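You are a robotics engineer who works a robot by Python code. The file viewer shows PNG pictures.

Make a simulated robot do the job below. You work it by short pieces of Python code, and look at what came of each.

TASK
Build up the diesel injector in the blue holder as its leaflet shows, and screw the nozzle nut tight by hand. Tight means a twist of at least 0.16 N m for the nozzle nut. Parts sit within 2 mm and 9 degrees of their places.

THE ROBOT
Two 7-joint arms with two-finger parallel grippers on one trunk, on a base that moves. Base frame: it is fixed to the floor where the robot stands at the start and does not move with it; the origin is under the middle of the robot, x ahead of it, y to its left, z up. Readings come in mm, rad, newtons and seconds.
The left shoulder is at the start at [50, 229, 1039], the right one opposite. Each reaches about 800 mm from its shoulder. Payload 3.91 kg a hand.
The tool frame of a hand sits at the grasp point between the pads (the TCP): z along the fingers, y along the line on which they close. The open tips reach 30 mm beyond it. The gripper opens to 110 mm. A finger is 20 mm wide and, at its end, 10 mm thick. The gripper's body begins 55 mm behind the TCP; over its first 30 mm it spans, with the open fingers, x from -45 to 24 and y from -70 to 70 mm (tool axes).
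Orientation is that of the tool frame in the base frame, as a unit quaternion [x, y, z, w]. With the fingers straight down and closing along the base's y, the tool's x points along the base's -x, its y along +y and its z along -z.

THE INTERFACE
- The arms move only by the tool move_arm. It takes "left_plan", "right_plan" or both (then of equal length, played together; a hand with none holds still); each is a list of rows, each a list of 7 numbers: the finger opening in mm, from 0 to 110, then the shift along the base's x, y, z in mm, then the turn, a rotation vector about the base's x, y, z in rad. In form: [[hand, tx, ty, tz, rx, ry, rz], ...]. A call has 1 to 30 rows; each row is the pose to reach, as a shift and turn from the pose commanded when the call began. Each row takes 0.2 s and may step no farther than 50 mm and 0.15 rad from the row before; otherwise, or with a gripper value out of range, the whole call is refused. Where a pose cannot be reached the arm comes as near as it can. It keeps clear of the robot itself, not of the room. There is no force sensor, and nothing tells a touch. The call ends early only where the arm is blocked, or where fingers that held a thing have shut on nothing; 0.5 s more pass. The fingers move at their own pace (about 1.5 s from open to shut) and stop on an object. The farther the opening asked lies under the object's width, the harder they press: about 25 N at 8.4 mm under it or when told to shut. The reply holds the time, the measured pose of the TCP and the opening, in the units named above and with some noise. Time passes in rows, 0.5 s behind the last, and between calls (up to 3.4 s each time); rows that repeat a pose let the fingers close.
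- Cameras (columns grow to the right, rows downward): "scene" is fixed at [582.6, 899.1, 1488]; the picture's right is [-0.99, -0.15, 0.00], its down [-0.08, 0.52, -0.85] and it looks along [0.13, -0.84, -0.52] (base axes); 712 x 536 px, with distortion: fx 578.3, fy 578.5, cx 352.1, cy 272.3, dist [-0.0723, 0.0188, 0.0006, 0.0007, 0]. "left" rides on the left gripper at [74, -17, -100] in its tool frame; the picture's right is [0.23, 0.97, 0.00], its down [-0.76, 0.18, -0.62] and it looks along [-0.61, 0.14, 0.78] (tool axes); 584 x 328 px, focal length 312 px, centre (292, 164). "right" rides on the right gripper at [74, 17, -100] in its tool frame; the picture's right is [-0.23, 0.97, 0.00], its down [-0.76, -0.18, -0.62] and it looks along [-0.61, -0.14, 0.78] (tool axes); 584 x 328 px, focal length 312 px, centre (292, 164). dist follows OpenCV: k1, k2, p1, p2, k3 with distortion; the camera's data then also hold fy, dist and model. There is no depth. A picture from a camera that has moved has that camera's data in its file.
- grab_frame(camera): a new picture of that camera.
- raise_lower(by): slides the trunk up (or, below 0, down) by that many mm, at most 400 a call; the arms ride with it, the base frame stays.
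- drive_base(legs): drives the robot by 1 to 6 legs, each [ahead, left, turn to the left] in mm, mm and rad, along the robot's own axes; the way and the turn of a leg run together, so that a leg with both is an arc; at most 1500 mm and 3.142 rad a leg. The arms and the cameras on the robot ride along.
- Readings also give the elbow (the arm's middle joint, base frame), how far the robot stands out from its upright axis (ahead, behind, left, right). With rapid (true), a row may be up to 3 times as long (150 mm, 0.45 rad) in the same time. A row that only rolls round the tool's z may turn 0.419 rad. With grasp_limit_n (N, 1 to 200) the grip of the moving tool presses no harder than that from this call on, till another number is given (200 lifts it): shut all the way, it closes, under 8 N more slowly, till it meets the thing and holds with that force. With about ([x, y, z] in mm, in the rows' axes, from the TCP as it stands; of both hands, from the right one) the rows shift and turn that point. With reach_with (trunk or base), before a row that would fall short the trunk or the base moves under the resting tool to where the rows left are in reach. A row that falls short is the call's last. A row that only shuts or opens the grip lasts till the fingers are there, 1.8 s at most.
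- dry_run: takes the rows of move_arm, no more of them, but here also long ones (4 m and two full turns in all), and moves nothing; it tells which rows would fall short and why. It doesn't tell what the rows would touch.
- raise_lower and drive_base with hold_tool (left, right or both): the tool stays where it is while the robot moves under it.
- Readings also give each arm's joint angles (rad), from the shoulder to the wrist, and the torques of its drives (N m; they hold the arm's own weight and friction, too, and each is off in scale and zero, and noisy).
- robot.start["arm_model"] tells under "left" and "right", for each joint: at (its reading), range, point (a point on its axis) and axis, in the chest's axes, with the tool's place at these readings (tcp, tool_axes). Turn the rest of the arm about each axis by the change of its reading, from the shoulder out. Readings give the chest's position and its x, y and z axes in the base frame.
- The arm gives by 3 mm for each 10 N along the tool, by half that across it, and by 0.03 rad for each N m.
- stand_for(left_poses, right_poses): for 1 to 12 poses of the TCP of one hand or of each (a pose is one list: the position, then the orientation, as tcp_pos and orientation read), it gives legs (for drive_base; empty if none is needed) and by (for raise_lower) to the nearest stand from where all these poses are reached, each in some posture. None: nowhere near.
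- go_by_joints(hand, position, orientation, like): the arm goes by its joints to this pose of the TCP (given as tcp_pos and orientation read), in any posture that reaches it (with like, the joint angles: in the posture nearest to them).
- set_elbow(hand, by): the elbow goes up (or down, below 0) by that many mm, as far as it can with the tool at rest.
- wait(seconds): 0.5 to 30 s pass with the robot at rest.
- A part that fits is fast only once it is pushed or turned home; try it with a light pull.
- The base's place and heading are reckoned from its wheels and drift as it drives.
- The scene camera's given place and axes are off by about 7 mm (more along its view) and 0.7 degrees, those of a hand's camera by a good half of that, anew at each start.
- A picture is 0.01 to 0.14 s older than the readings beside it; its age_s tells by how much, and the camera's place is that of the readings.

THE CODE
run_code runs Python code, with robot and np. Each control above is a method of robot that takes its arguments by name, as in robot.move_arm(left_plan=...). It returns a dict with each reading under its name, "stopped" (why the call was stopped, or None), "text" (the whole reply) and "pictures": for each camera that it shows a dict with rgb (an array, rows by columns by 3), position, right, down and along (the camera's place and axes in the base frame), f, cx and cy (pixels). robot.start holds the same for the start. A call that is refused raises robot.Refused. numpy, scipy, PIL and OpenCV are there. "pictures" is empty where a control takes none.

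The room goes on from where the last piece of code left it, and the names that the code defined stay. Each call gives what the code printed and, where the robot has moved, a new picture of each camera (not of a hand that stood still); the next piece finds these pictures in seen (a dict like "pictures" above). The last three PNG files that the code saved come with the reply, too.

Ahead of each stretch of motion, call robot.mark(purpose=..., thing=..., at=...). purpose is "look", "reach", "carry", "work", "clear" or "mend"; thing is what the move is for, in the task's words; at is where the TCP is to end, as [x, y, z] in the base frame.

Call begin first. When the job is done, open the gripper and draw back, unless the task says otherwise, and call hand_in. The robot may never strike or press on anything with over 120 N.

Request:
begin()

```text
The code runs in /workdir/runs/start0.
time_s: 0.0
left_tcp_pos: [333.2, 116.5, 1146.4]
left_orientation: [0.0, 1.0, 0.0, -0.001]
left_finger_gap: 110.0
left_joint angles: [2.171, 0.557, -1.299, 1.733, 2.232, -2.011, 1.401]
left_joint torques: [6.21, -0.46, 4.08, -2.7, 0.01, 0.21, 0.06]
left_elbow: [273.4, 378.2, 1197.7]
right_tcp_pos: [376.8, -179.6, 1121.1]
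right_orientation: [0.0, 1.0, 0.001, 0.0]
right_finger_gap: 110.1
right_joint angles: [2.136, 0.719, -1.398, 1.723, -1.019, 2.011, -1.97]
right_joint torques: [10.0, -1.53, 4.6, -2.03, 0.0, 0.04, 0.02]
right_elbow: [255.0, -419.6, 1175.3]
trunk travel left (down, up): [-259.0, 244.0]
robot x, y, heading: [1.8, -0.8, 0.0]
stands out: [421.0, 295.0, 443.0, 484.0]
chest position: [0.8, -0.6, 1038.7]
chest axes: [[1.0, 0.0, 0.0], [0.0, 1.0, 0.0], [0.0, 0.0, 1.0]]
at 0 s; pictures: scene, right, left
```

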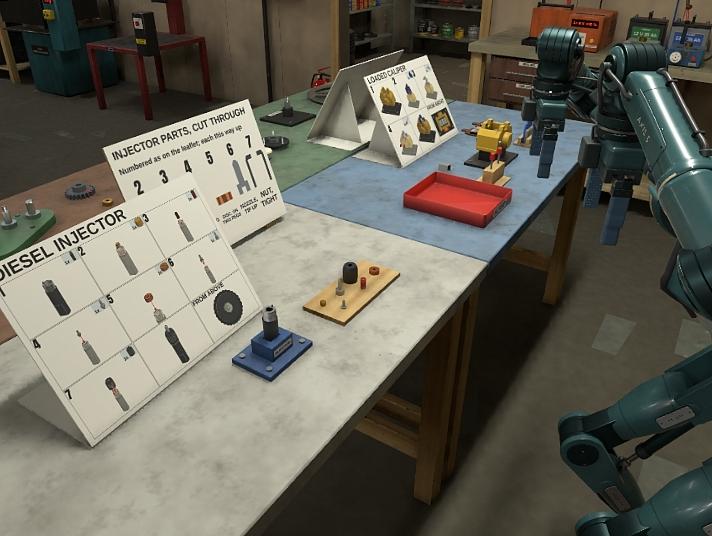

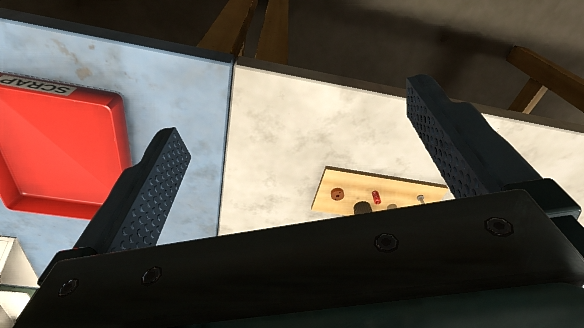

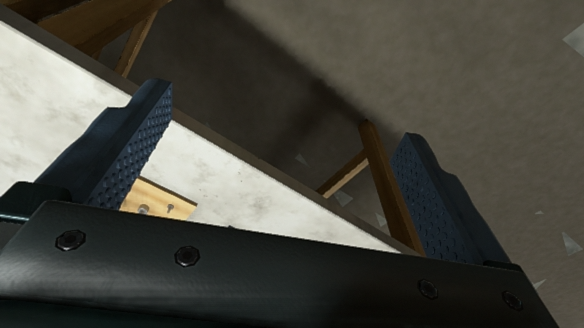

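```python
from PIL import Image
import cv2
print(robot.start.keys())
print(robot.start['arm_model'])
P=robot.start['pictures']
for k,v in P.items(): print(k,{a:b for a,b in v.items() if a!='rgb'})
fr=[robot.grab_frame(camera='scene') for i in range(12)]
print(fr[0].keys())
ims=[f['pictures']['scene']['rgb'].astype(float) for f in fr]
avg=np.mean(ims,0)
def crop(a,x0,y0,x1,y1,s,name):
    im=Image.fromarray(np.clip(a,0,255).astype(np.uint8)).crop((x0,y0,x1,y1)).resize((int((x1-x0)*s),int((y1-y0)*s)),Image.LANCZOS); im.save(name)
crop(avg,0,160,280,460,4,'a.png')
crop(avg,90,90,300,260,6,'b.png')
crop(avg,220,240,420,390,6,'c.png')
```

```text
dict_keys(['stopped', 'text', 'time_s', 'left_tcp_pos', 'left_orientation', 'left_finger_gap', 'left_joint angles', 'left_joint torques', 'left_elbow', 'right_tcp_pos', 'right_orientation', 'right_finger_gap', 'right_joint angles', 'right_joint torques', 'right_elbow', 'trunk travel left (down, up)', 'robot x, y, heading', 'stands out', 'chest position', 'chest axes', 'pictures', 'arm_model'])
{'left': {'at': [2.17189, 0.55728, -1.29887, 1.73259, 2.23228, -2.0101, 1.40167], 'range': [[-1.15192, 2.96706], [-0.40143, 2.56563], [-2.56563, 2.56563], [0.03491, 2.51327], [-2.86234, 2.86234], [-2.00713, 2.00713], [-3.00197, 3.00197]], 'point': [[50.0, 164.6, 0.0], [50.0, 229.0, 0.0], [115.1, 278.2, 44.6], [272.3, 376.6, 159.0], [301.6, 298.7, 211.0], [332.6, 116.8, 297.8], [332.6, 116.7, 242.8]], 'axis': [[0.0, -1.0, 0.0], [-0.5656, 0.0, 0.8247], [-0.7, -0.5288, -0.48], [0.6619, -0.228, -0.714], [-0.1518, 0.8921, -0.4256], [-0.9858, -0.1678, 0.0], [0.0, 0.0004, 1.0]], 'slides': [False, False, False, False, False, False, False], 'tcp': [332.6, 116.7, 107.8], 'tool_axes': [[-1.0, 0.0005, 0.0], [0.0005, 1.0, -0.0004], [0.0, -0.0004, -1.0]]},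 'right': {'at': [2.13628, 0.71925, -1.39783, 1.72299, -1.01997, 2.00992, -1.971], 'range': [[-1.15192, 2.96706], [-0.40143, 2.56563], [-2.56563, 2.56563], [0.03491, 2.51327], [-2.86234, 2.86234], [-2.00713, 2.00713], [-3.00197, 3.00197]], 'point': [[50.0, -164.6, 0.0], [50.0, -229.0, 0.0], [109.1, -290.3, 37.5], [256.0, -418.4, 134.8], [304.0, -349.3, 185.2], [376.2, -179.5, 272.2], [376.2, -179.4, 217.2]], 'axis': [[0.0, -1.0, 0.0], [0.5358, 0.0, -0.8443], [0.6352, -0.6589, 0.4031], [-0.6236, -0.1295, 0.771], [0.3542, 0.8324, 0.4263], [-0.9202, 0.3914, 0.0003], [0.0002, 0.0012, -1.0]], 'slides': [False, False, False, False, False, False, False], 'tcp': [376.2, -179.3, 82.2], 'tool_axes': [[-1.0, 0.0019, -0.0002], [0.0019, 1.0, 0.0012], [0.0002, 0.0012, -1.0]]}}
scene {'position': array([ 582.6,  899.1, 1488. ]), 'right': array([-0.9888, -0.1491,  0.    ]), 'down': array([-0.0781,  0.5176, -0.8521]), 'along': array([ 0.1271, -0.8425, -0.5234]), 'f': 578.3, 'cx': 352.1, 'cy': 272.3, 'fy': 578.5, 'dist': array([-0.0723,  0.0188,  0.0006,  0.0007,  0.    ]), 'model': 'radial', 'age_s': 0.104}
right {'position': array([ 301.9, -161.5, 1221.6]), 'right': array([2.286e-01, 9.735e-01, 8.000e-04]), 'down': array([ 0.761 , -0.1792,  0.6236]), 'along': array([ 0.6072, -0.1419, -0.7818]), 'f': 311.8, 'cx': 292.0, 'cy': 164.0, 'age_s': 0.031}
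left {'position': array([ 257.9,   99.2, 1246.1]), 'right': array([-0.2251,  0.9744, -0.0011]), 'down': array([0.7616, 0.1768, 0.6235]), 'along': array([ 0.6077,  0.1395, -0.7818]), 'f': 311.8, 'cx': 292.0, 'cy': 164.0, 'age_s': 0.039}
dict_keys(['stopped', 'text', 'taken', 'pictures'])
at 0 s; pictures: a.png, b.png, c.png
```

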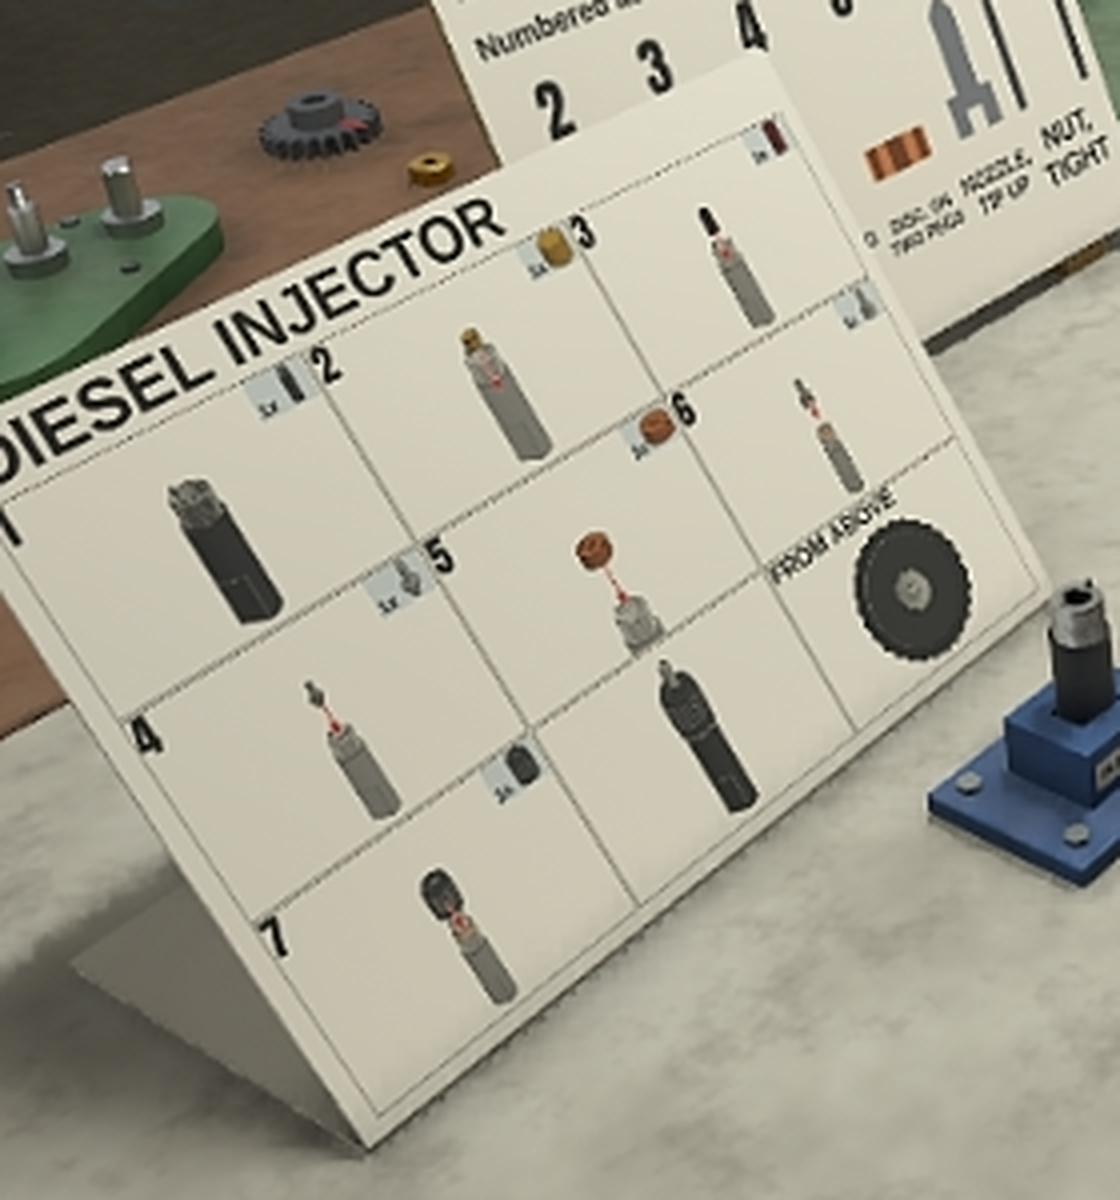

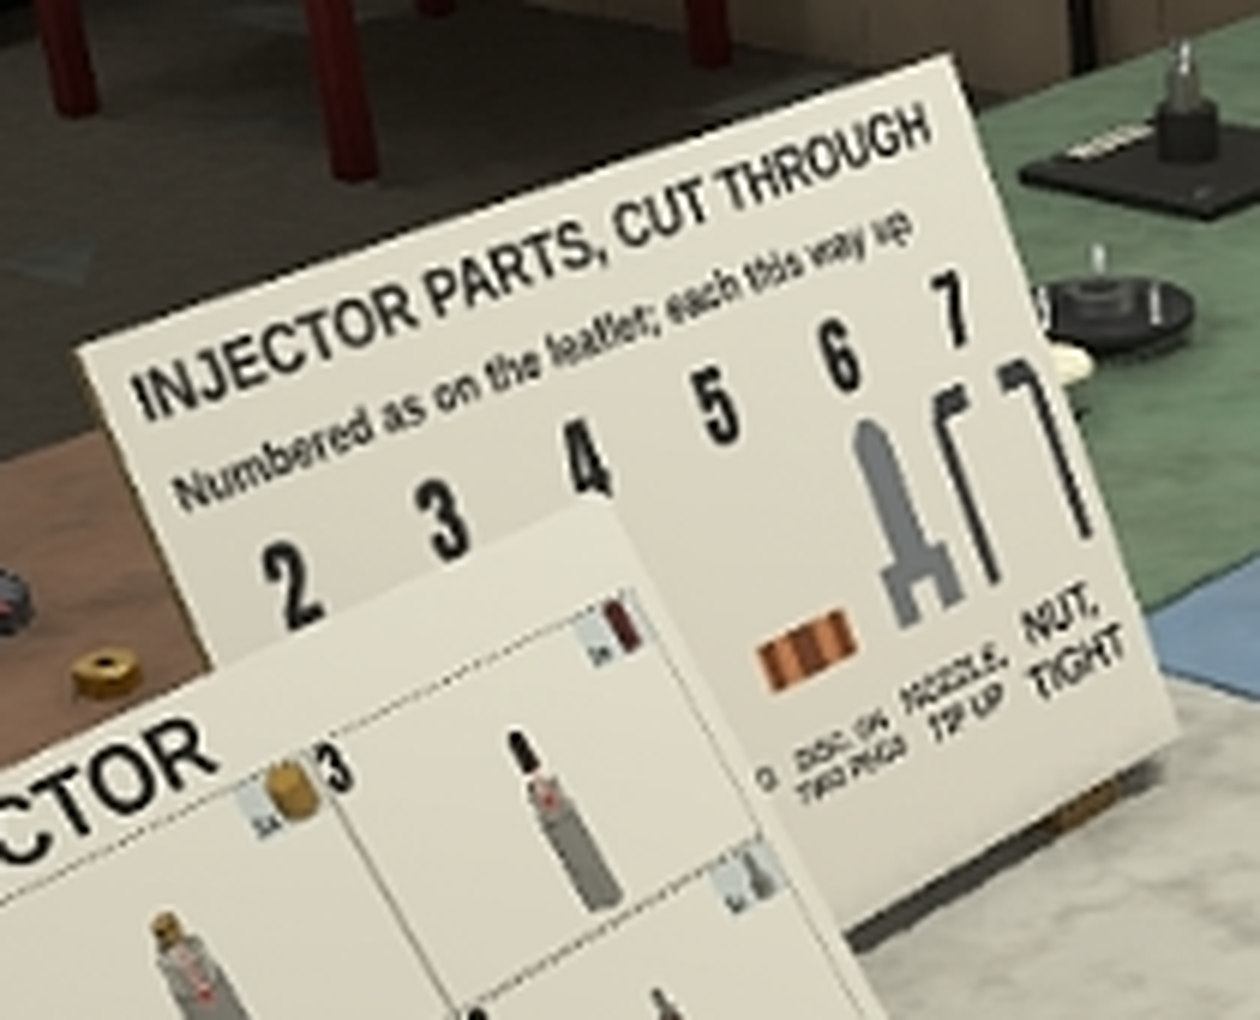

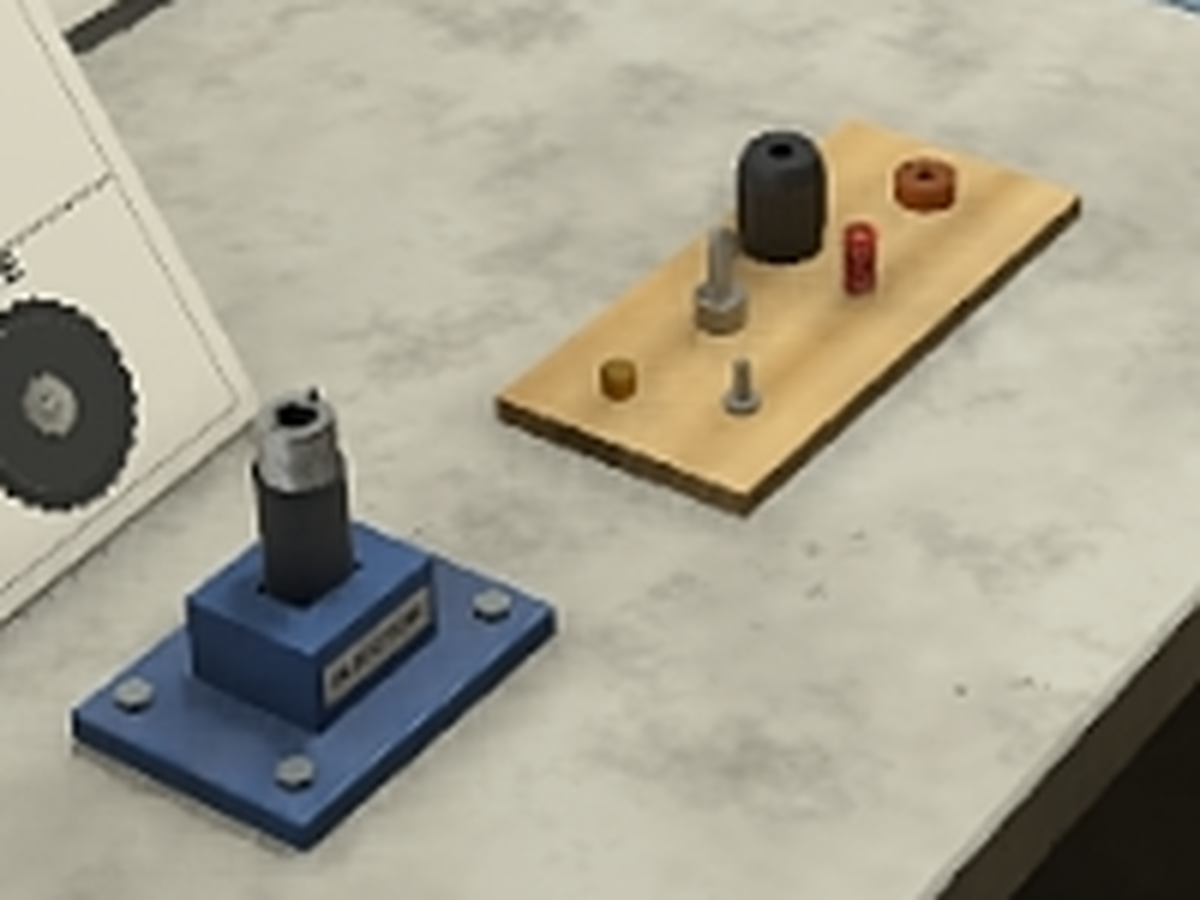

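```python
from scipy.spatial.transform import Rotation as Rot
from scipy.optimize import least_squares
np.set_printoptions(precision=3,suppress=True,linewidth=160)
def grab(cam,n=8):
    fs=[robot.grab_frame(camera=cam)['pictures'][cam] for i in range(n)]
    d=dict(fs[-1]); d['rgb']=np.mean([f['rgb'].astype(float) for f in fs],0)
    for k in ['position','right','down','along']:
        d[k]=np.mean([f[k] for f in fs],0)
    return d
def ray(c,u,v):
    if 'dist' in c:
        K=np.array([[c['f'],0,c['cx']],[0,c['fy'],c['cy']],[0,0,1]])
        x,y=cv2.undistortPoints(np.array([[[u,v]]],float),K,c['dist']).ravel()
    else: x,y=(u-c['cx'])/c['f'],(v-c['cy'])/c['f']
    d=c['right']*x+c['down']*y+c['along']
    return np.array(c['position'],float),d/np.linalg.norm(d)
def proj(c,p):
    p=np.atleast_2d(p)-c['position']
    q=np.stack([p@c['right'],p@c['down'],p@c['along']],1)
    if 'dist' in c:
        K=np.array([[c['f'],0,c['cx']],[0,c['fy'],c['cy']],[0,0,1]])
        return cv2.projectPoints(q,np.zeros(3),np.zeros(3),K,c['dist'])[0].reshape(-1,2)
    return np.stack([c['cx']+c['f']*q[:,0]/q[:,2],c['cy']+c['f']*q[:,1]/q[:,2]],1)
def tri(*rs):
    A=np.zeros((3,3));b=np.zeros(3)
    for o,d in rs:
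        M=np.eye(3)-np.outer(d,d);A+=M;b+=M@o
    p=np.linalg.solve(A,b)
    return p,[round(float(np.linalg.norm(np.cross(p-o,d))),2) for o,d in rs]
def onz(c,u,v,z):
    o,d=ray(c,u,v); return o+d*(z-o[2])/d[2]
S0=grab('scene',16);R0=grab('right');L0=grab('left')
crop(R0['rgb'],300,150,460,230,7,'a.png')
crop(L0['rgb'],110,160,250,240,8,'b.png')
print(R0['position'],L0['position'])
```

```text
[ 301.9 -161.5 1221.6] [ 257.9   99.2 1246.1]
at 0 s; pictures: a.png, b.png
```

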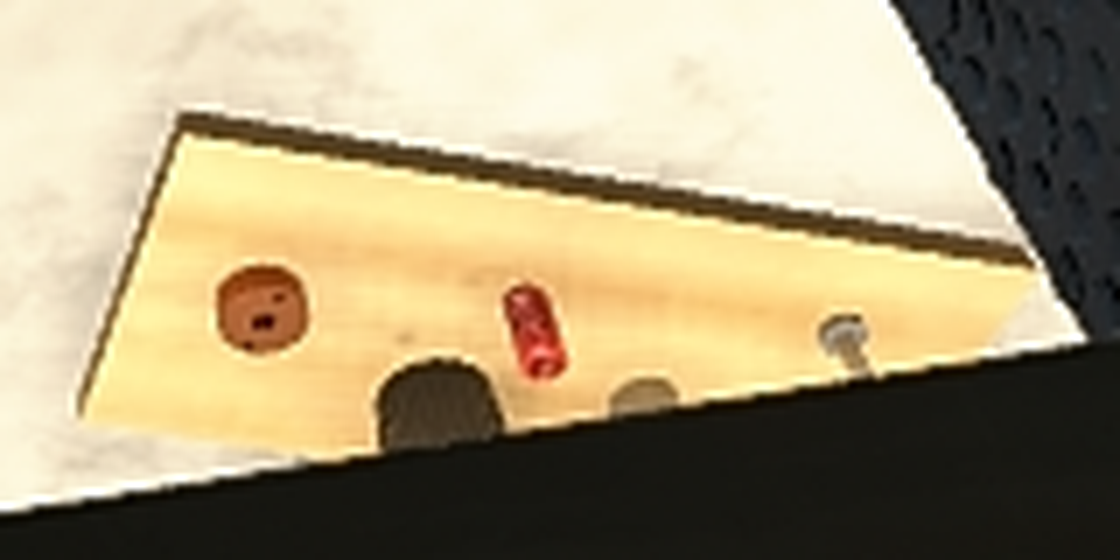

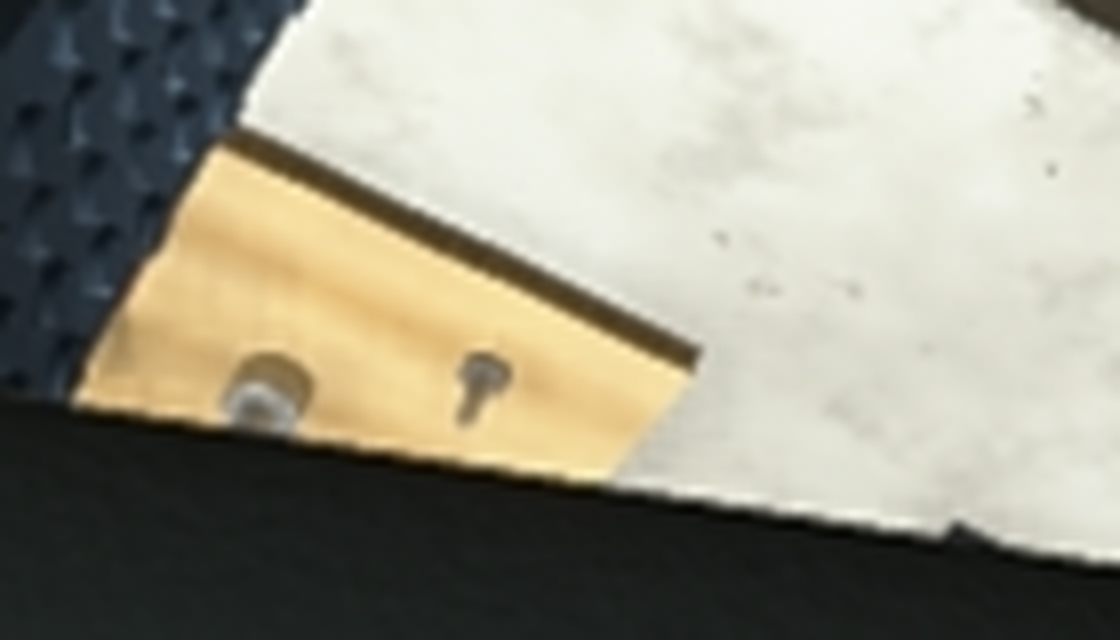

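```python
sc=lambda x,y:(220+x/6-0.5,240+y/6-0.5)
rc=lambda x,y:(300+x/7-0.5,150+y/7-0.5)
lc=lambda x,y:(110+x/8-0.5,160+y/8-0.5)
print('corner near-left',tri(ray(S0,*sc(746,493)),ray(L0,*lc(695,374)),ray(R0,*rc(1042,270))))
print('corner near-right',tri(ray(S0,*sc(1080,192)),ray(R0,*rc(184,132))))
print('corner far-right',tri(ray(S0,*sc(850,117)),ray(R0,*rc(80,420))))
print('pin',tri(ray(S0,*sc(742,398)),ray(L0,*lc(484,378)),ray(R0,*rc(843,335))))
print('pin LR',tri(ray(L0,*lc(484,378)),ray(R0,*rc(843,335))))
print('disc top',tri(ray(S0,*sc(925,175)),ray(R0,*rc(263,322))))
print('spring top',tri(ray(S0,*sc(860,230)),ray(R0,*rc(546,363))))
print('speck',tri(ray(S0,*sc(960,690)),ray(L0,*lc(1050,170))))
```

```text
corner near-left (array([729.041,  17.77 , 825.075]), [3.66, 0.35, 3.78])
corner near-right (array([ 637.932, -183.12 ,  823.791]), [4.35, 4.35])
corner far-right (array([ 729.394, -226.013,  823.033]), [3.68, 3.68])
pin (array([738.473, -30.92 , 827.676]), [3.44, 0.68, 3.97])
pin LR (array([733.084, -30.428, 830.308]), [1.93, 1.93])
disc top (array([ 694.711, -173.156,  832.504]), [3.43, 3.43])
spring top (array([ 709.617, -107.641,  847.82 ]), [3.82, 3.82])
speck (array([653.582,  92.142, 816.209]), [1.41, 1.41])
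at 0 s; pictures: none, as the robot has not moved
```

```python
zt=818
for n,(x,y),z in [('b1',(746,493),824),('b2',(1080,192),824),('b3',(850,117),824),('b4',(497,398),824),
  ('h1',(305,852),zt),('h2',(556,628),zt),('h3',(73,735),zt),('shim',(618,390),824),('pin',(742,405),824),('noz',(720,322),824),('nut',(782,242),824),('spr',(860,288),824),('disc',(925,197),824)]:
    print(n,onz(S0,*sc(x,y),z))
for n,(u,v) in [('edge1',(488,263)),('edge2',(240,533)),('edge3',(370,389)),('leafA',(92,447)),('leafB',(263,307)),('cardB',(286,214)),('cardA',(232,247)),('tray',(484,227)),('tray2',(403,205)),('tray3',(511,200))]:
    print(n,onz(S0,u,v,zt))
print('legs',onz(S0,428,505,0),onz(S0,552,305,0))
hc=(onz(S0,*sc(556,628),zt)+onz(S0,*sc(73,735),zt))/2
print(hc)
for z in range(880,940,5): print(z,onz(S0,*sc(296,413),z))
```

```text
b1 [732.497  12.296 824.   ]
b2 [ 641.263 -188.596  824.   ]
b3 [ 732.047 -230.049  824.   ]
b4 [823.405 -27.802 824.   ]
h1 [829.823 191.538 818.   ]
h2 [780.36   81.762 818.   ]
h3 [911.323 153.018 818.   ]
shim [784.282 -38.479 824.   ]
pin [741.741 -36.063 824.   ]
noz [757.342 -84.165 824.   ]
nut [ 744.047 -138.431  824.   ]
spr [ 712.405 -112.697  824.   ]
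disc [ 697.044 -176.637  824.   ]
edge1 [ 444.791 -265.763  818.   ]
edge2 [792.603 476.755 818.   ]
edge3 [660.261 184.128 818.   ]
leafA [1057.703  375.292  818.   ]
leafB [903.366 -20.155 818.   ]
cardB [ 962.903 -445.497  818.   ]
cardA [1046.731 -250.916  818.   ]
tray [ 445.867 -447.629  818.   ]
tray2 [ 660.088 -547.924  818.   ]
tray3 [ 362.987 -628.402  818.   ]
legs [ 521.206 -215.141    0.   ] [    5.329 -1351.489     0.   ]
[845.841 117.39  818.   ]
880 [861.931  67.403 880.   ]
885 [859.634  74.243 885.   ]
890 [857.337  81.082 890.   ]
895 [855.04   87.922 895.   ]
900 [852.742  94.761 900.   ]
905 [850.445 101.601 905.   ]
910 [848.148 108.441 910.   ]
915 [845.851 115.28  915.   ]
920 [843.554 122.12  920.   ]
925 [841.257 128.96  925.   ]
930 [838.96  135.799 930.   ]
935 [836.663 142.639 935.   ]
at 0 s; pictures: none, as the robot has not moved
```

```python
def ony(c,u,v,y):
    o,d=ray(c,u,v); return o+d*(y-o[1])/d[1]
for uv in [(558,435),(600,405),(660,372),(710,352),(576,530),(620,510)]:
    print(uv,ony(S0,*uv,0),ony(S0,*uv,80))
a=onz(S0,*sc(313,391),919);b=onz(S0,*sc(279,418),919);print('pegs',a,b,np.degrees(np.arctan2(*(b-a)[1::-1])))
a=onz(R0,*rc(279,297),833);b=onz(R0,*rc(248,346),833);print('disc holes',a,b,np.degrees(np.arctan2(*(b-a)[1::-1])))
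AM=robot.start['arm_model']
def fk(h,q):
    m=AM[h];R=np.eye(3);t=np.zeros(3);pts=[]
    for i in range(7):
        p=np.array(m['point'][i]);ax=np.array(m['axis'][i]);ax=ax/np.linalg.norm(ax)
        pts.append(R@p+t)
        Ri=Rot.from_rotvec(ax*(q[i]-m['at'][i])).as_matrix()
        t=R@(p-Ri@p)+t;R=R@Ri
    return R@np.array(m['tcp'])+t,R@np.array(m['tool_axes']).T,pts
RD=Rot.from_quat([0,1,0,0])
def ori(yaw,tilt=0):  # yaw: azimuth in which the hand camera looks (deg); tilt: fingers swung that way
    return Rot.from_euler('z',yaw,degrees=True)*Rot.from_euler('y',-tilt,degrees=True)*RD
def ik(h,p,R,q0):
    m=AM[h];lo,hi=np.array(m['range']).T
    def f(q):
        a,b,_=fk(h,q); return np.r_[(a-p),300*Rot.from_matrix(b@R.as_matrix().T).as_rotvec(),1.0*(q-q0)]
    r=least_squares(f,np.clip(q0,lo+1e-3,hi-1e-3),bounds=(lo,hi));return r.x,np.linalg.norm(r.fun[:6])
hd=-0.438;B=np.array([384,350,1039.]);Rb=Rot.from_euler('z',hd)
for n,h,p,o in [('shim','right',[784,-38,858],ori(-100)),('disc','right',[697,-177,858],ori(-130)),('hold','right',[846,117,946],ori(-100)),('hold hi','right',[846,117,1040],ori(-100)),('hold','right',[846,117,946],ori(-25)),
   ('obs','left',[846-100,117+46,925],ori(-38,45))]:
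    q,e=ik(h,Rb.inv().apply(np.array(p)-B),Rb.inv()*o,np.array(AM[h]['at']));print(n,q,round(e,2),fk(h,q)[2][3])
print(robot.stand_for(right_poses=[[784,-38,858,*ori(-100).as_quat()],[697,-177,858,*ori(-130).as_quat()],[846,117,946,*ori(-100).as_quat()],[846,117,1040,*ori(-100).as_quat()]])['text'])
crop(S0['rgb'],60,290,120,370,14,'a.png')
```

```text
(558, 435) [280.11    0.    567.936] [307.025  80.    649.801]
(600, 405) [215.233  -0.    663.208] [247.92   80.    736.596]
(660, 372) [124.773   0.    761.01 ] [165.509  80.    825.696]
(710, 352) [ 49.838   0.    818.213] [ 97.242  80.    877.809]
(576, 530) [177.467   0.    256.773] [213.515  80.    366.325]
(620, 510) [ 97.345   0.    347.174] [140.522  80.    448.682]
pegs [842.129 109.359 919.   ] [848.141 123.879 919.   ] 67.50887480413242
disc holes [ 682.075 -166.904  833.   ] [ 697.1   -176.755  833.   ] -33.24927215689275
shim [ 1.692  0.616 -1.725  1.47  -1.464  1.497 -0.991] 0.01 [ 312.835 -391.995   28.812]
disc [ 1.712  0.983 -1.746  1.511 -1.489  1.518 -0.791] 0.01 [ 236.948 -475.98    23.034]
hold [ 1.86   0.172 -1.707  1.22  -1.275  1.59  -0.803] 0.01 [ 346.776 -262.474   85.339]
hold hi [ 2.011  0.111 -1.669  1.047 -1.166  1.747 -0.884] 0.01 [ 331.483 -243.627  130.511]
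hold [ 1.808  0.176 -1.624  1.22  -1.348  1.641 -2.098] 0.01 [ 350.257 -263.766   71.531]
obs [ 1.795  0.307 -1.682  2.199  0.936 -1.51   1.735] 0.01 [344.435 303.597  65.022]
legs: [[375.0, 225.0, 0.0]]
by: 0.0
at 0 s; pictures: scene, a.png
```

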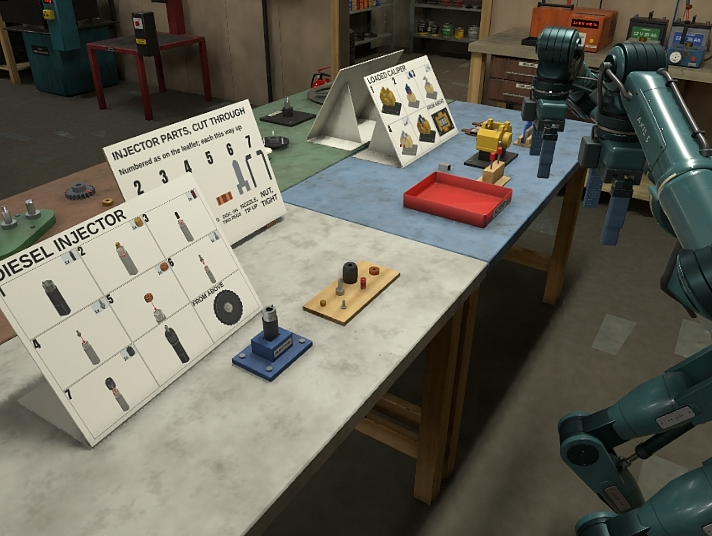

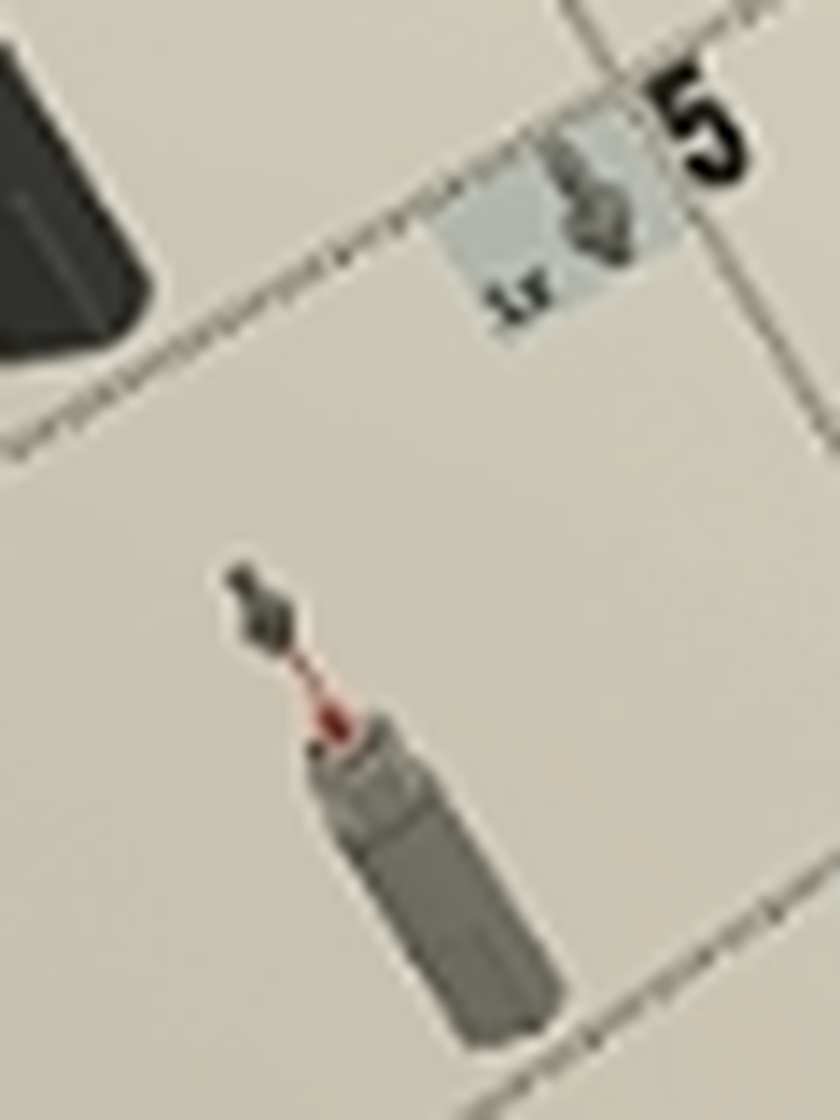

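```python
th=-0.438
V=np.array([[np.sin(th)/th,-(1-np.cos(th))/th],[(1-np.cos(th))/th,np.sin(th)/th]])
ab=np.linalg.solve(V,[375-1.8,354+0.8]);print(ab)
robot.mark(purpose='reach',thing='injector parts and blue holder',at=[640,32,1121])
r=robot.drive_base(legs=[[float(ab[0]),float(ab[1]),th]]);print(r['text']);last=r
```

```text
[289.513 430.84 ]
time_s: 4.2
left_tcp_pos: [729.4, 311.2, 1146.8]
left_orientation: [0.222, 0.975, -0.001, -0.001]
left_finger_gap: 110.0
left_joint angles: [2.171, 0.557, -1.299, 1.733, 2.232, -2.011, 1.401]
left_joint torques: [6.35, -0.63, 4.35, -2.91, -0.03, 0.24, 0.07]
left_elbow: [786.8, 570.3, 1198.4]
right_tcp_pos: [640.3, 26.7, 1121.7]
right_orientation: [0.222, 0.975, 0.0, 0.0]
right_finger_gap: 110.1
right_joint angles: [2.136, 0.719, -1.398, 1.723, -1.019, 2.011, -1.97]
right_joint torques: [10.14, -1.71, 4.57, -1.98, -0.1, 0.04, 0.01]
right_elbow: [427.6, -139.2, 1174.4]
trunk travel left (down, up): [-259.0, 244.0]
robot x, y, heading: [376.7, 354.8, -0.448]
stands out: [421.0, 295.0, 443.0, 484.0]
chest position: [378.4, 349.3, 1039.0]
chest axes: [[0.9016, -0.4326, -0.0001], [0.4326, 0.9016, -0.0005], [0.0003, 0.0004, 1.0]]
at 4 s; pictures: scene, right, left
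```

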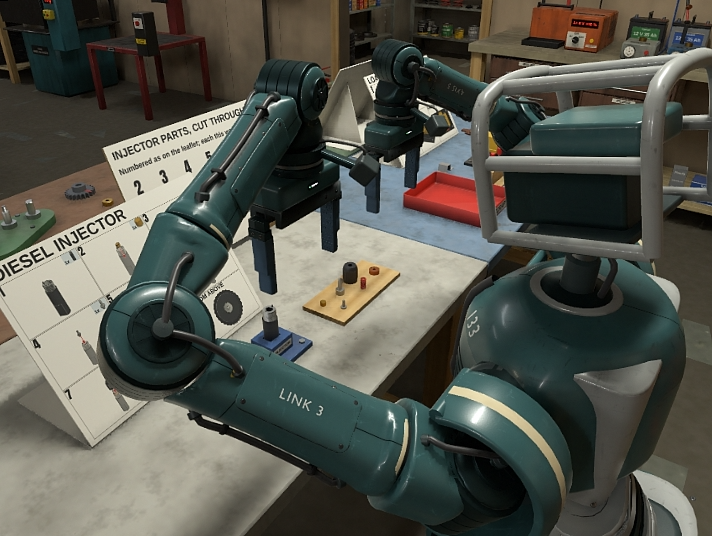

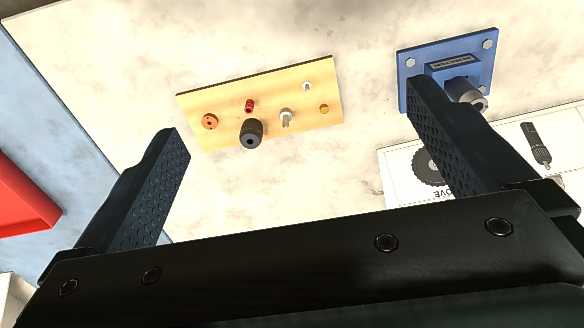

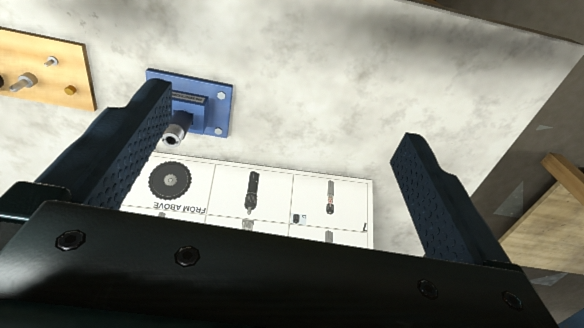

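```python
R1=grab('right');L1=grab('left');S1=grab('scene');r1=last
print(robot.grab_frame(camera='right')['text'])
print([robot.grab_frame(camera='right')['pictures']['right']['position'] for i in range(3)], seen['right']['position'])
crop(R1['rgb'],170,40,360,160,7,'a.png')
crop(R1['rgb'],385,15,515,135,8,'b.png')
crop(L1['rgb'],0,20,250,160,6,'c.png')
```

```text
taken
[array([ 580.5,   73. , 1221.5]), array([ 580.5,   73. , 1221.5]), array([ 580.5,   73. , 1221.5])] [ 580.5   73.  1221.5]
at 4 s; pictures: a.png, b.png, c.png
```

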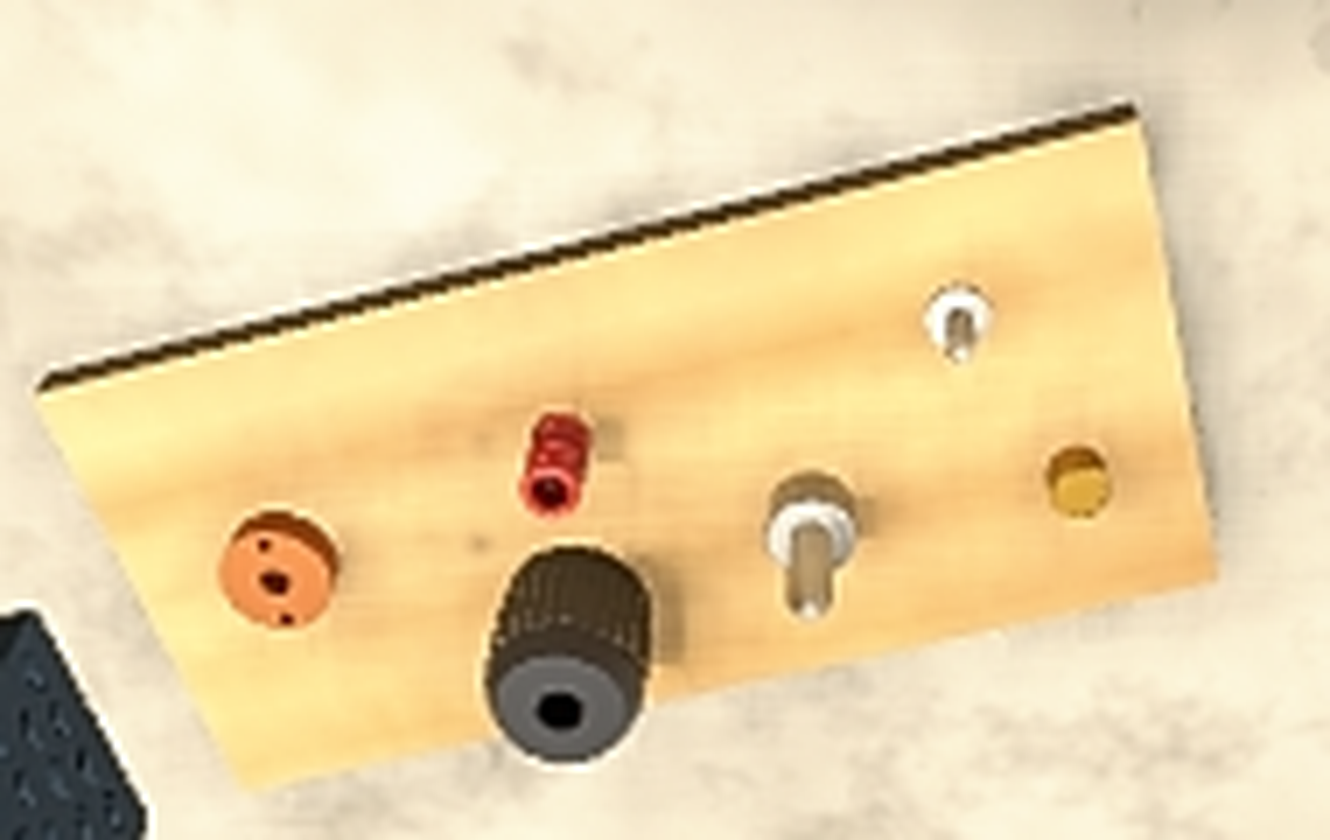

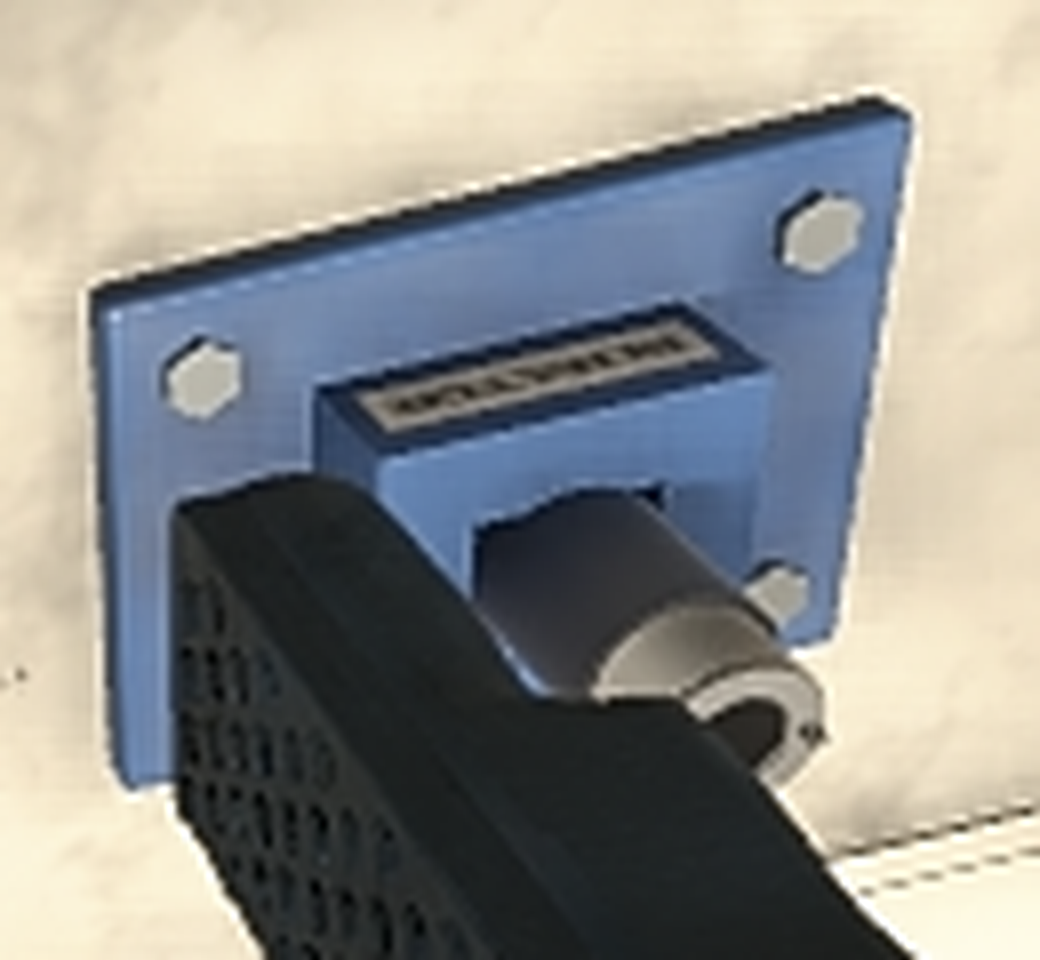

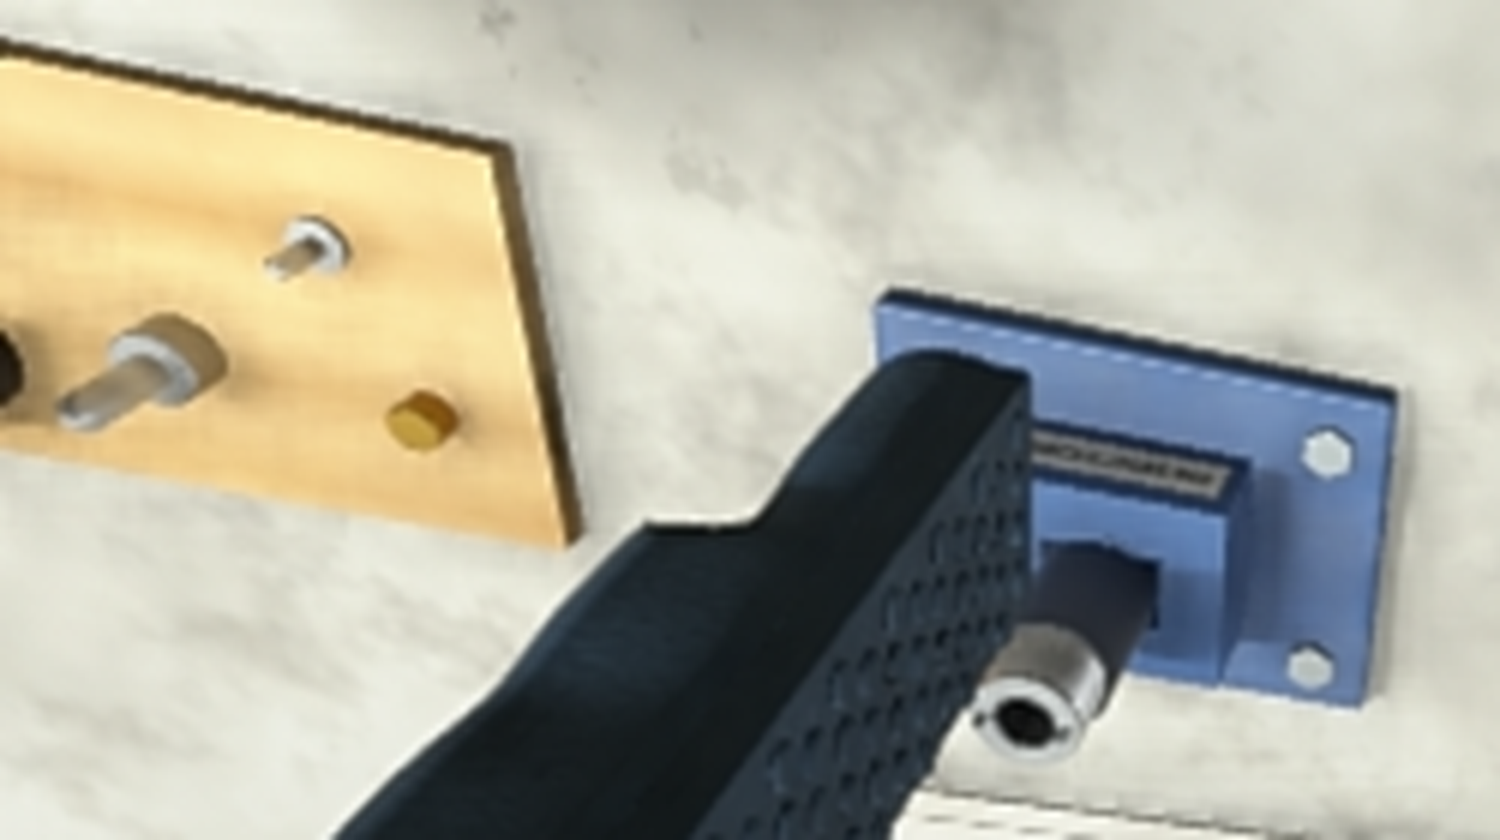

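```python
def C(x0,y0,s): return lambda x,y:(x0+x/s-0.5,y0+y/s-0.5)
VIEW={'R1':R1,'L1':L1,'R0':R0,'L0':L0,'S0':S0};OBS={}
def add(v,cf,**kw):
    for k,p in kw.items(): OBS[(v,k)]=cf(*p)
add('R1',C(170,40,7),b1=(1139,121),b2=(35,394),b3=(244,794),b4=(1218,577),disc=(275,582),dh1=(264,545),dh2=(286,619),spr=(549,491),nut=(561,709),noz=(808,606),shim=(1082,492),pin=(961,352))
add('R1',C(385,15,8),bolt1=(204,383),bolt2=(824,237),bolt3=(781,595),bore=(742,737))
add('L1',C(0,20,6),b1=(492,156),b4=(567,547),shim=(414,427),pin=(277,268),noz=(72,413),bolt2=(1327,454),bolt3=(1309,668),bore=(1024,722))
add('S0',C(220,240,6),b1=(746,493),b2=(1080,192),b3=(850,117),b4=(497,398),disc=(925,175),spr=(860,230),nut=(781,150),noz=(721,229),shim=(618,369),pin=(742,363),bolt1=(491,602),bolt2=(294,769),bolt3=(132,692),bore=(296,413))
add('R0',C(300,150,7),b2=(184,132),b3=(80,420),disc=(263,322),spr=(546,363))
add('L0',C(110,160,8),b1=(695,374),pin=(466,420))
for k in ['b1','b4','shim','pin','noz','bolt2','bolt3','bore']:
    print(k,tri(*[ray(VIEW[v],*OBS[v,k]) for v in ['R1','L1']]))
for k,z in [('disc',833),('dh1',833),('dh2',833),('spr',850),('nut',865)]: print(k,onz(R1,*OBS['R1',k],z))
c=C(0,20,6);a=onz(L1,*c(978,720),919);b=onz(L1,*c(1063,735),919);print(a,b,np.degrees(np.arctan2(*(b-a)[1::-1])))
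for h,cam in (('right',R0),('left',L0),('right',R1),('left',L1)):
    rr=robot.start if cam is R0 or cam is L0 else r1
    Rt=Rot.from_quat(rr[h+'_orientation'])
    print(Rt.inv().apply(cam['position']-np.array(rr[h+'_tcp_pos'])),Rt.inv().apply(cam['right']),Rt.inv().apply(cam['along']))
```

```text
b1 (array([725.073,  23.795, 820.705]), [0.7, 0.7])
b4 (array([815.601, -17.879, 821.887]), [0.85, 0.85])
shim (array([775.394, -25.811, 832.345]), [0.52, 0.52])
pin (array([733.325, -24.629, 839.462]), [0.55, 0.55])
noz (array([748.273, -74.179, 859.952]), [0.21, 0.21])
bolt2 (array([830.28 , 182.947, 828.204]), [1.01, 1.01])
bolt3 (array([885.563, 157.607, 830.155]), [1.46, 1.46])
bore (array([838.085, 128.197, 914.535]), [1.42, 1.42])
disc [ 687.198 -166.727  833.   ]
dh1 [ 679.928 -161.876  833.   ]
dh2 [ 694.648 -171.698  833.   ]
spr [ 701.859 -100.269  850.   ]
nut [ 733.346 -125.048  865.   ]
[834.576 120.789 919.   ] [841.987 136.59  919.   ] 64.87354525552448
[  74.9     18.301 -100.464] [-0.229  0.973  0.001] [-0.607 -0.143  0.782]
[ 75.499 -17.3   -99.549] [0.225 0.974 0.002] [-0.609  0.139  0.781]
[ 73.95   15.846 -99.8  ] [-0.229  0.973 -0.001] [-0.607 -0.142  0.782]
[ 75.513 -17.021 -99.546] [ 0.228  0.974 -0.001] [-0.608  0.143  0.781]
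at 4 s; pictures: none, as the robot has not moved
```

```python
from scipy.spatial.transform import Slerp
CAMT={'right':np.array([74.5,17.3,-100.]),'left':np.array([74.5,-17.3,-100.])}
cmd={h:dict(p=np.array(r1[h+'_tcp_pos'],float),R=ori(np.degrees(-0.4475)),g=110.) for h in ('left','right')}
LOG=[]
def path(h,wps,vmax=45,wmax=0.14,n=None,smooth=True):
    # wps: list of (pos,Rot); rounded polyline with eased timing
    ps=[cmd[h]['p']]+[np.array(w[0],float) for w in wps];Rs=[cmd[h]['R']]+[w[1] for w in wps]
    cost=[max(np.linalg.norm(ps[i+1]-ps[i])/vmax,(Rs[i+1]*Rs[i].inv()).magnitude()/wmax,1e-4) for i in range(len(wps))]
    s=np.r_[0,np.cumsum(cost)];T=s[-1]
    def prof(n):
        w=np.minimum(np.minimum(np.arange(1,n+1),np.arange(n,0,-1))/2.5,1) if smooth else np.ones(n)
        return w/w.sum()
    if n is None:
        n=1
        while prof(n).max()*T>1: n+=1
    u=np.clip(np.cumsum(prof(n))*T,0,T)
    sl=Slerp(s,Rot.concatenate(Rs));ps=np.array(ps)
    return [(np.array([np.interp(x,s,ps[:,k]) for k in range(3)]),sl(x)) for x in u]
def rows(h,pp,g):
    gs=g if hasattr(g,'__len__') else [g]*len(pp)
    return [[float(gi),*map(float,p-cmd[h]['p']),*map(float,(R*cmd[h]['R'].inv()).as_rotvec())] for (p,R),gi in zip(pp,gs)]
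def ypr(R):
    d=(R*RD.inv()).as_euler('ZYX',degrees=True);return d
def play(plans,gs={},dry=False,**kw):
    global last
    a={h+'_plan':rows(h,pp,gs.get(h,cmd[h]['g'])) for h,pp in plans.items()}
    if dry: print(robot.dry_run(**a)['text']);return
    r=robot.move_arm(**a,**kw);last=r
    for h,pp in plans.items():
        cmd[h]=dict(p=pp[-1][0].copy(),R=pp[-1][1],g=a[h+'_plan'][-1][0])
        print(h,'cmd',cmd[h]['p'],ypr(cmd[h]['R']),'read',r[h+'_tcp_pos'],ypr(Rot.from_quat(r[h+'_orientation'])),'gap',r[h+'_finger_gap'])
        print('  q',r[h+'_joint angles'],'tau',r[h+'_joint torques'],'chest',r['chest position'])
        if h in r['pictures']: print('  tcp by cam',r['pictures'][h]['position']-cmd[h]['R'].apply(CAMT[h])-cmd[h]['p'])
    if r['stopped']: print('STOPPED',r['stopped'],r['text'])
    LOG.append(({h:dict(cmd[h]) for h in cmd},r))
    return r
def go(wps,g=None,h='right',vmax=45,wmax=0.14,n=None,smooth=True,**kw):
    return play({h:path(h,wps,vmax,wmax,n,smooth)},{} if g is None else {h:g},**kw)
def az(a): return np.array([np.cos(np.radians(a)),np.sin(np.radians(a)),0])
H=np.array([838.1,128.2,914.5])
pL=H-110*az(-30)+[0,0,21];print(pL)
pl=path('left',[(pL,ori(-38,50))]);n=len(pl);print(n)
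pr=path('right',[([730,-40,1040],ori(-20,31))],n=n)
play({'left':pl,'right':pr},dry=True)
B=np.array([378,350,1039.]);Rb=Rot.from_euler('z',-0.4475)
q,e=ik('left',Rb.inv().apply(pL-B),Rb.inv()*ori(-38,50),np.array(AM['left']['at']));print(q,e,np.array(fk('left',q)[2]))
```

```text
[742.837 183.2   935.5  ]
9
every row is in reach
[ 1.8    0.378 -1.686  2.309  0.846 -1.558  1.774] 0.011242501518388686 [[ 50.    164.6     0.   ]
 [ 50.    229.      0.   ]
 [134.169 263.359  19.567]
 [338.221 324.984  64.808]
 [325.449 228.548  51.858]
 [258.939  38.66   18.662]
 [300.061  29.575 -16.714]]
at 4 s; pictures: scene
```

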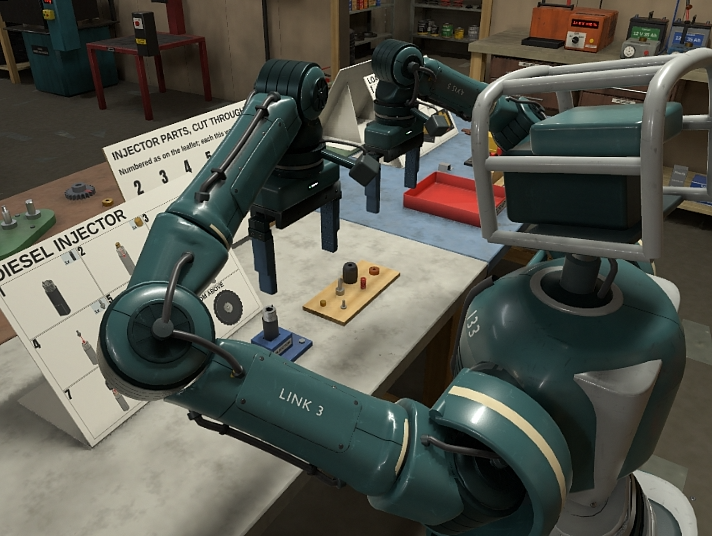

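```python
robot.mark(purpose='look',thing='parts card and the injector body in the blue holder',at=[730,-40,1040])
r=play({'left':pl,'right':pr})
R2=grab('right');L2=grab('left');c2={h:dict(cmd[h]) for h in cmd}
crop(R2['rgb'][::-1,::-1],120,90,420,260,5,'a.png')
crop(L2['rgb'][::-1,::-1],170,90,420,328,5,'b.png')
```

```text
left cmd [742.837 183.2   935.5  ] [-38. -50.   0.] read [741.2, 184.2, 934.2] [-38.166 -49.904   0.124] gap 110.0
  q [1.95, 0.353, -1.813, 2.316, 0.895, -1.445, 1.874] tau [6.89, 1.27, 5.05, -1.19, -0.86, 0.09, -0.06] chest [377.6, 349.6, 1040.0]
right cmd [ 730.  -40. 1040.] [-20. -31.  -0.] read [729.2, -41.0, 1039.7] [-20.    -30.846   0.14 ] gap 110.1
  q [2.047, 0.902, -1.607, 1.946, -1.609, 1.461, -2.18] tau [10.07, -1.6, 6.02, -1.81, -0.35, -0.3, -0.04] chest [377.6, 349.6, 1040.0]
at 6 s; pictures: scene, right, left, a.png, b.png
```

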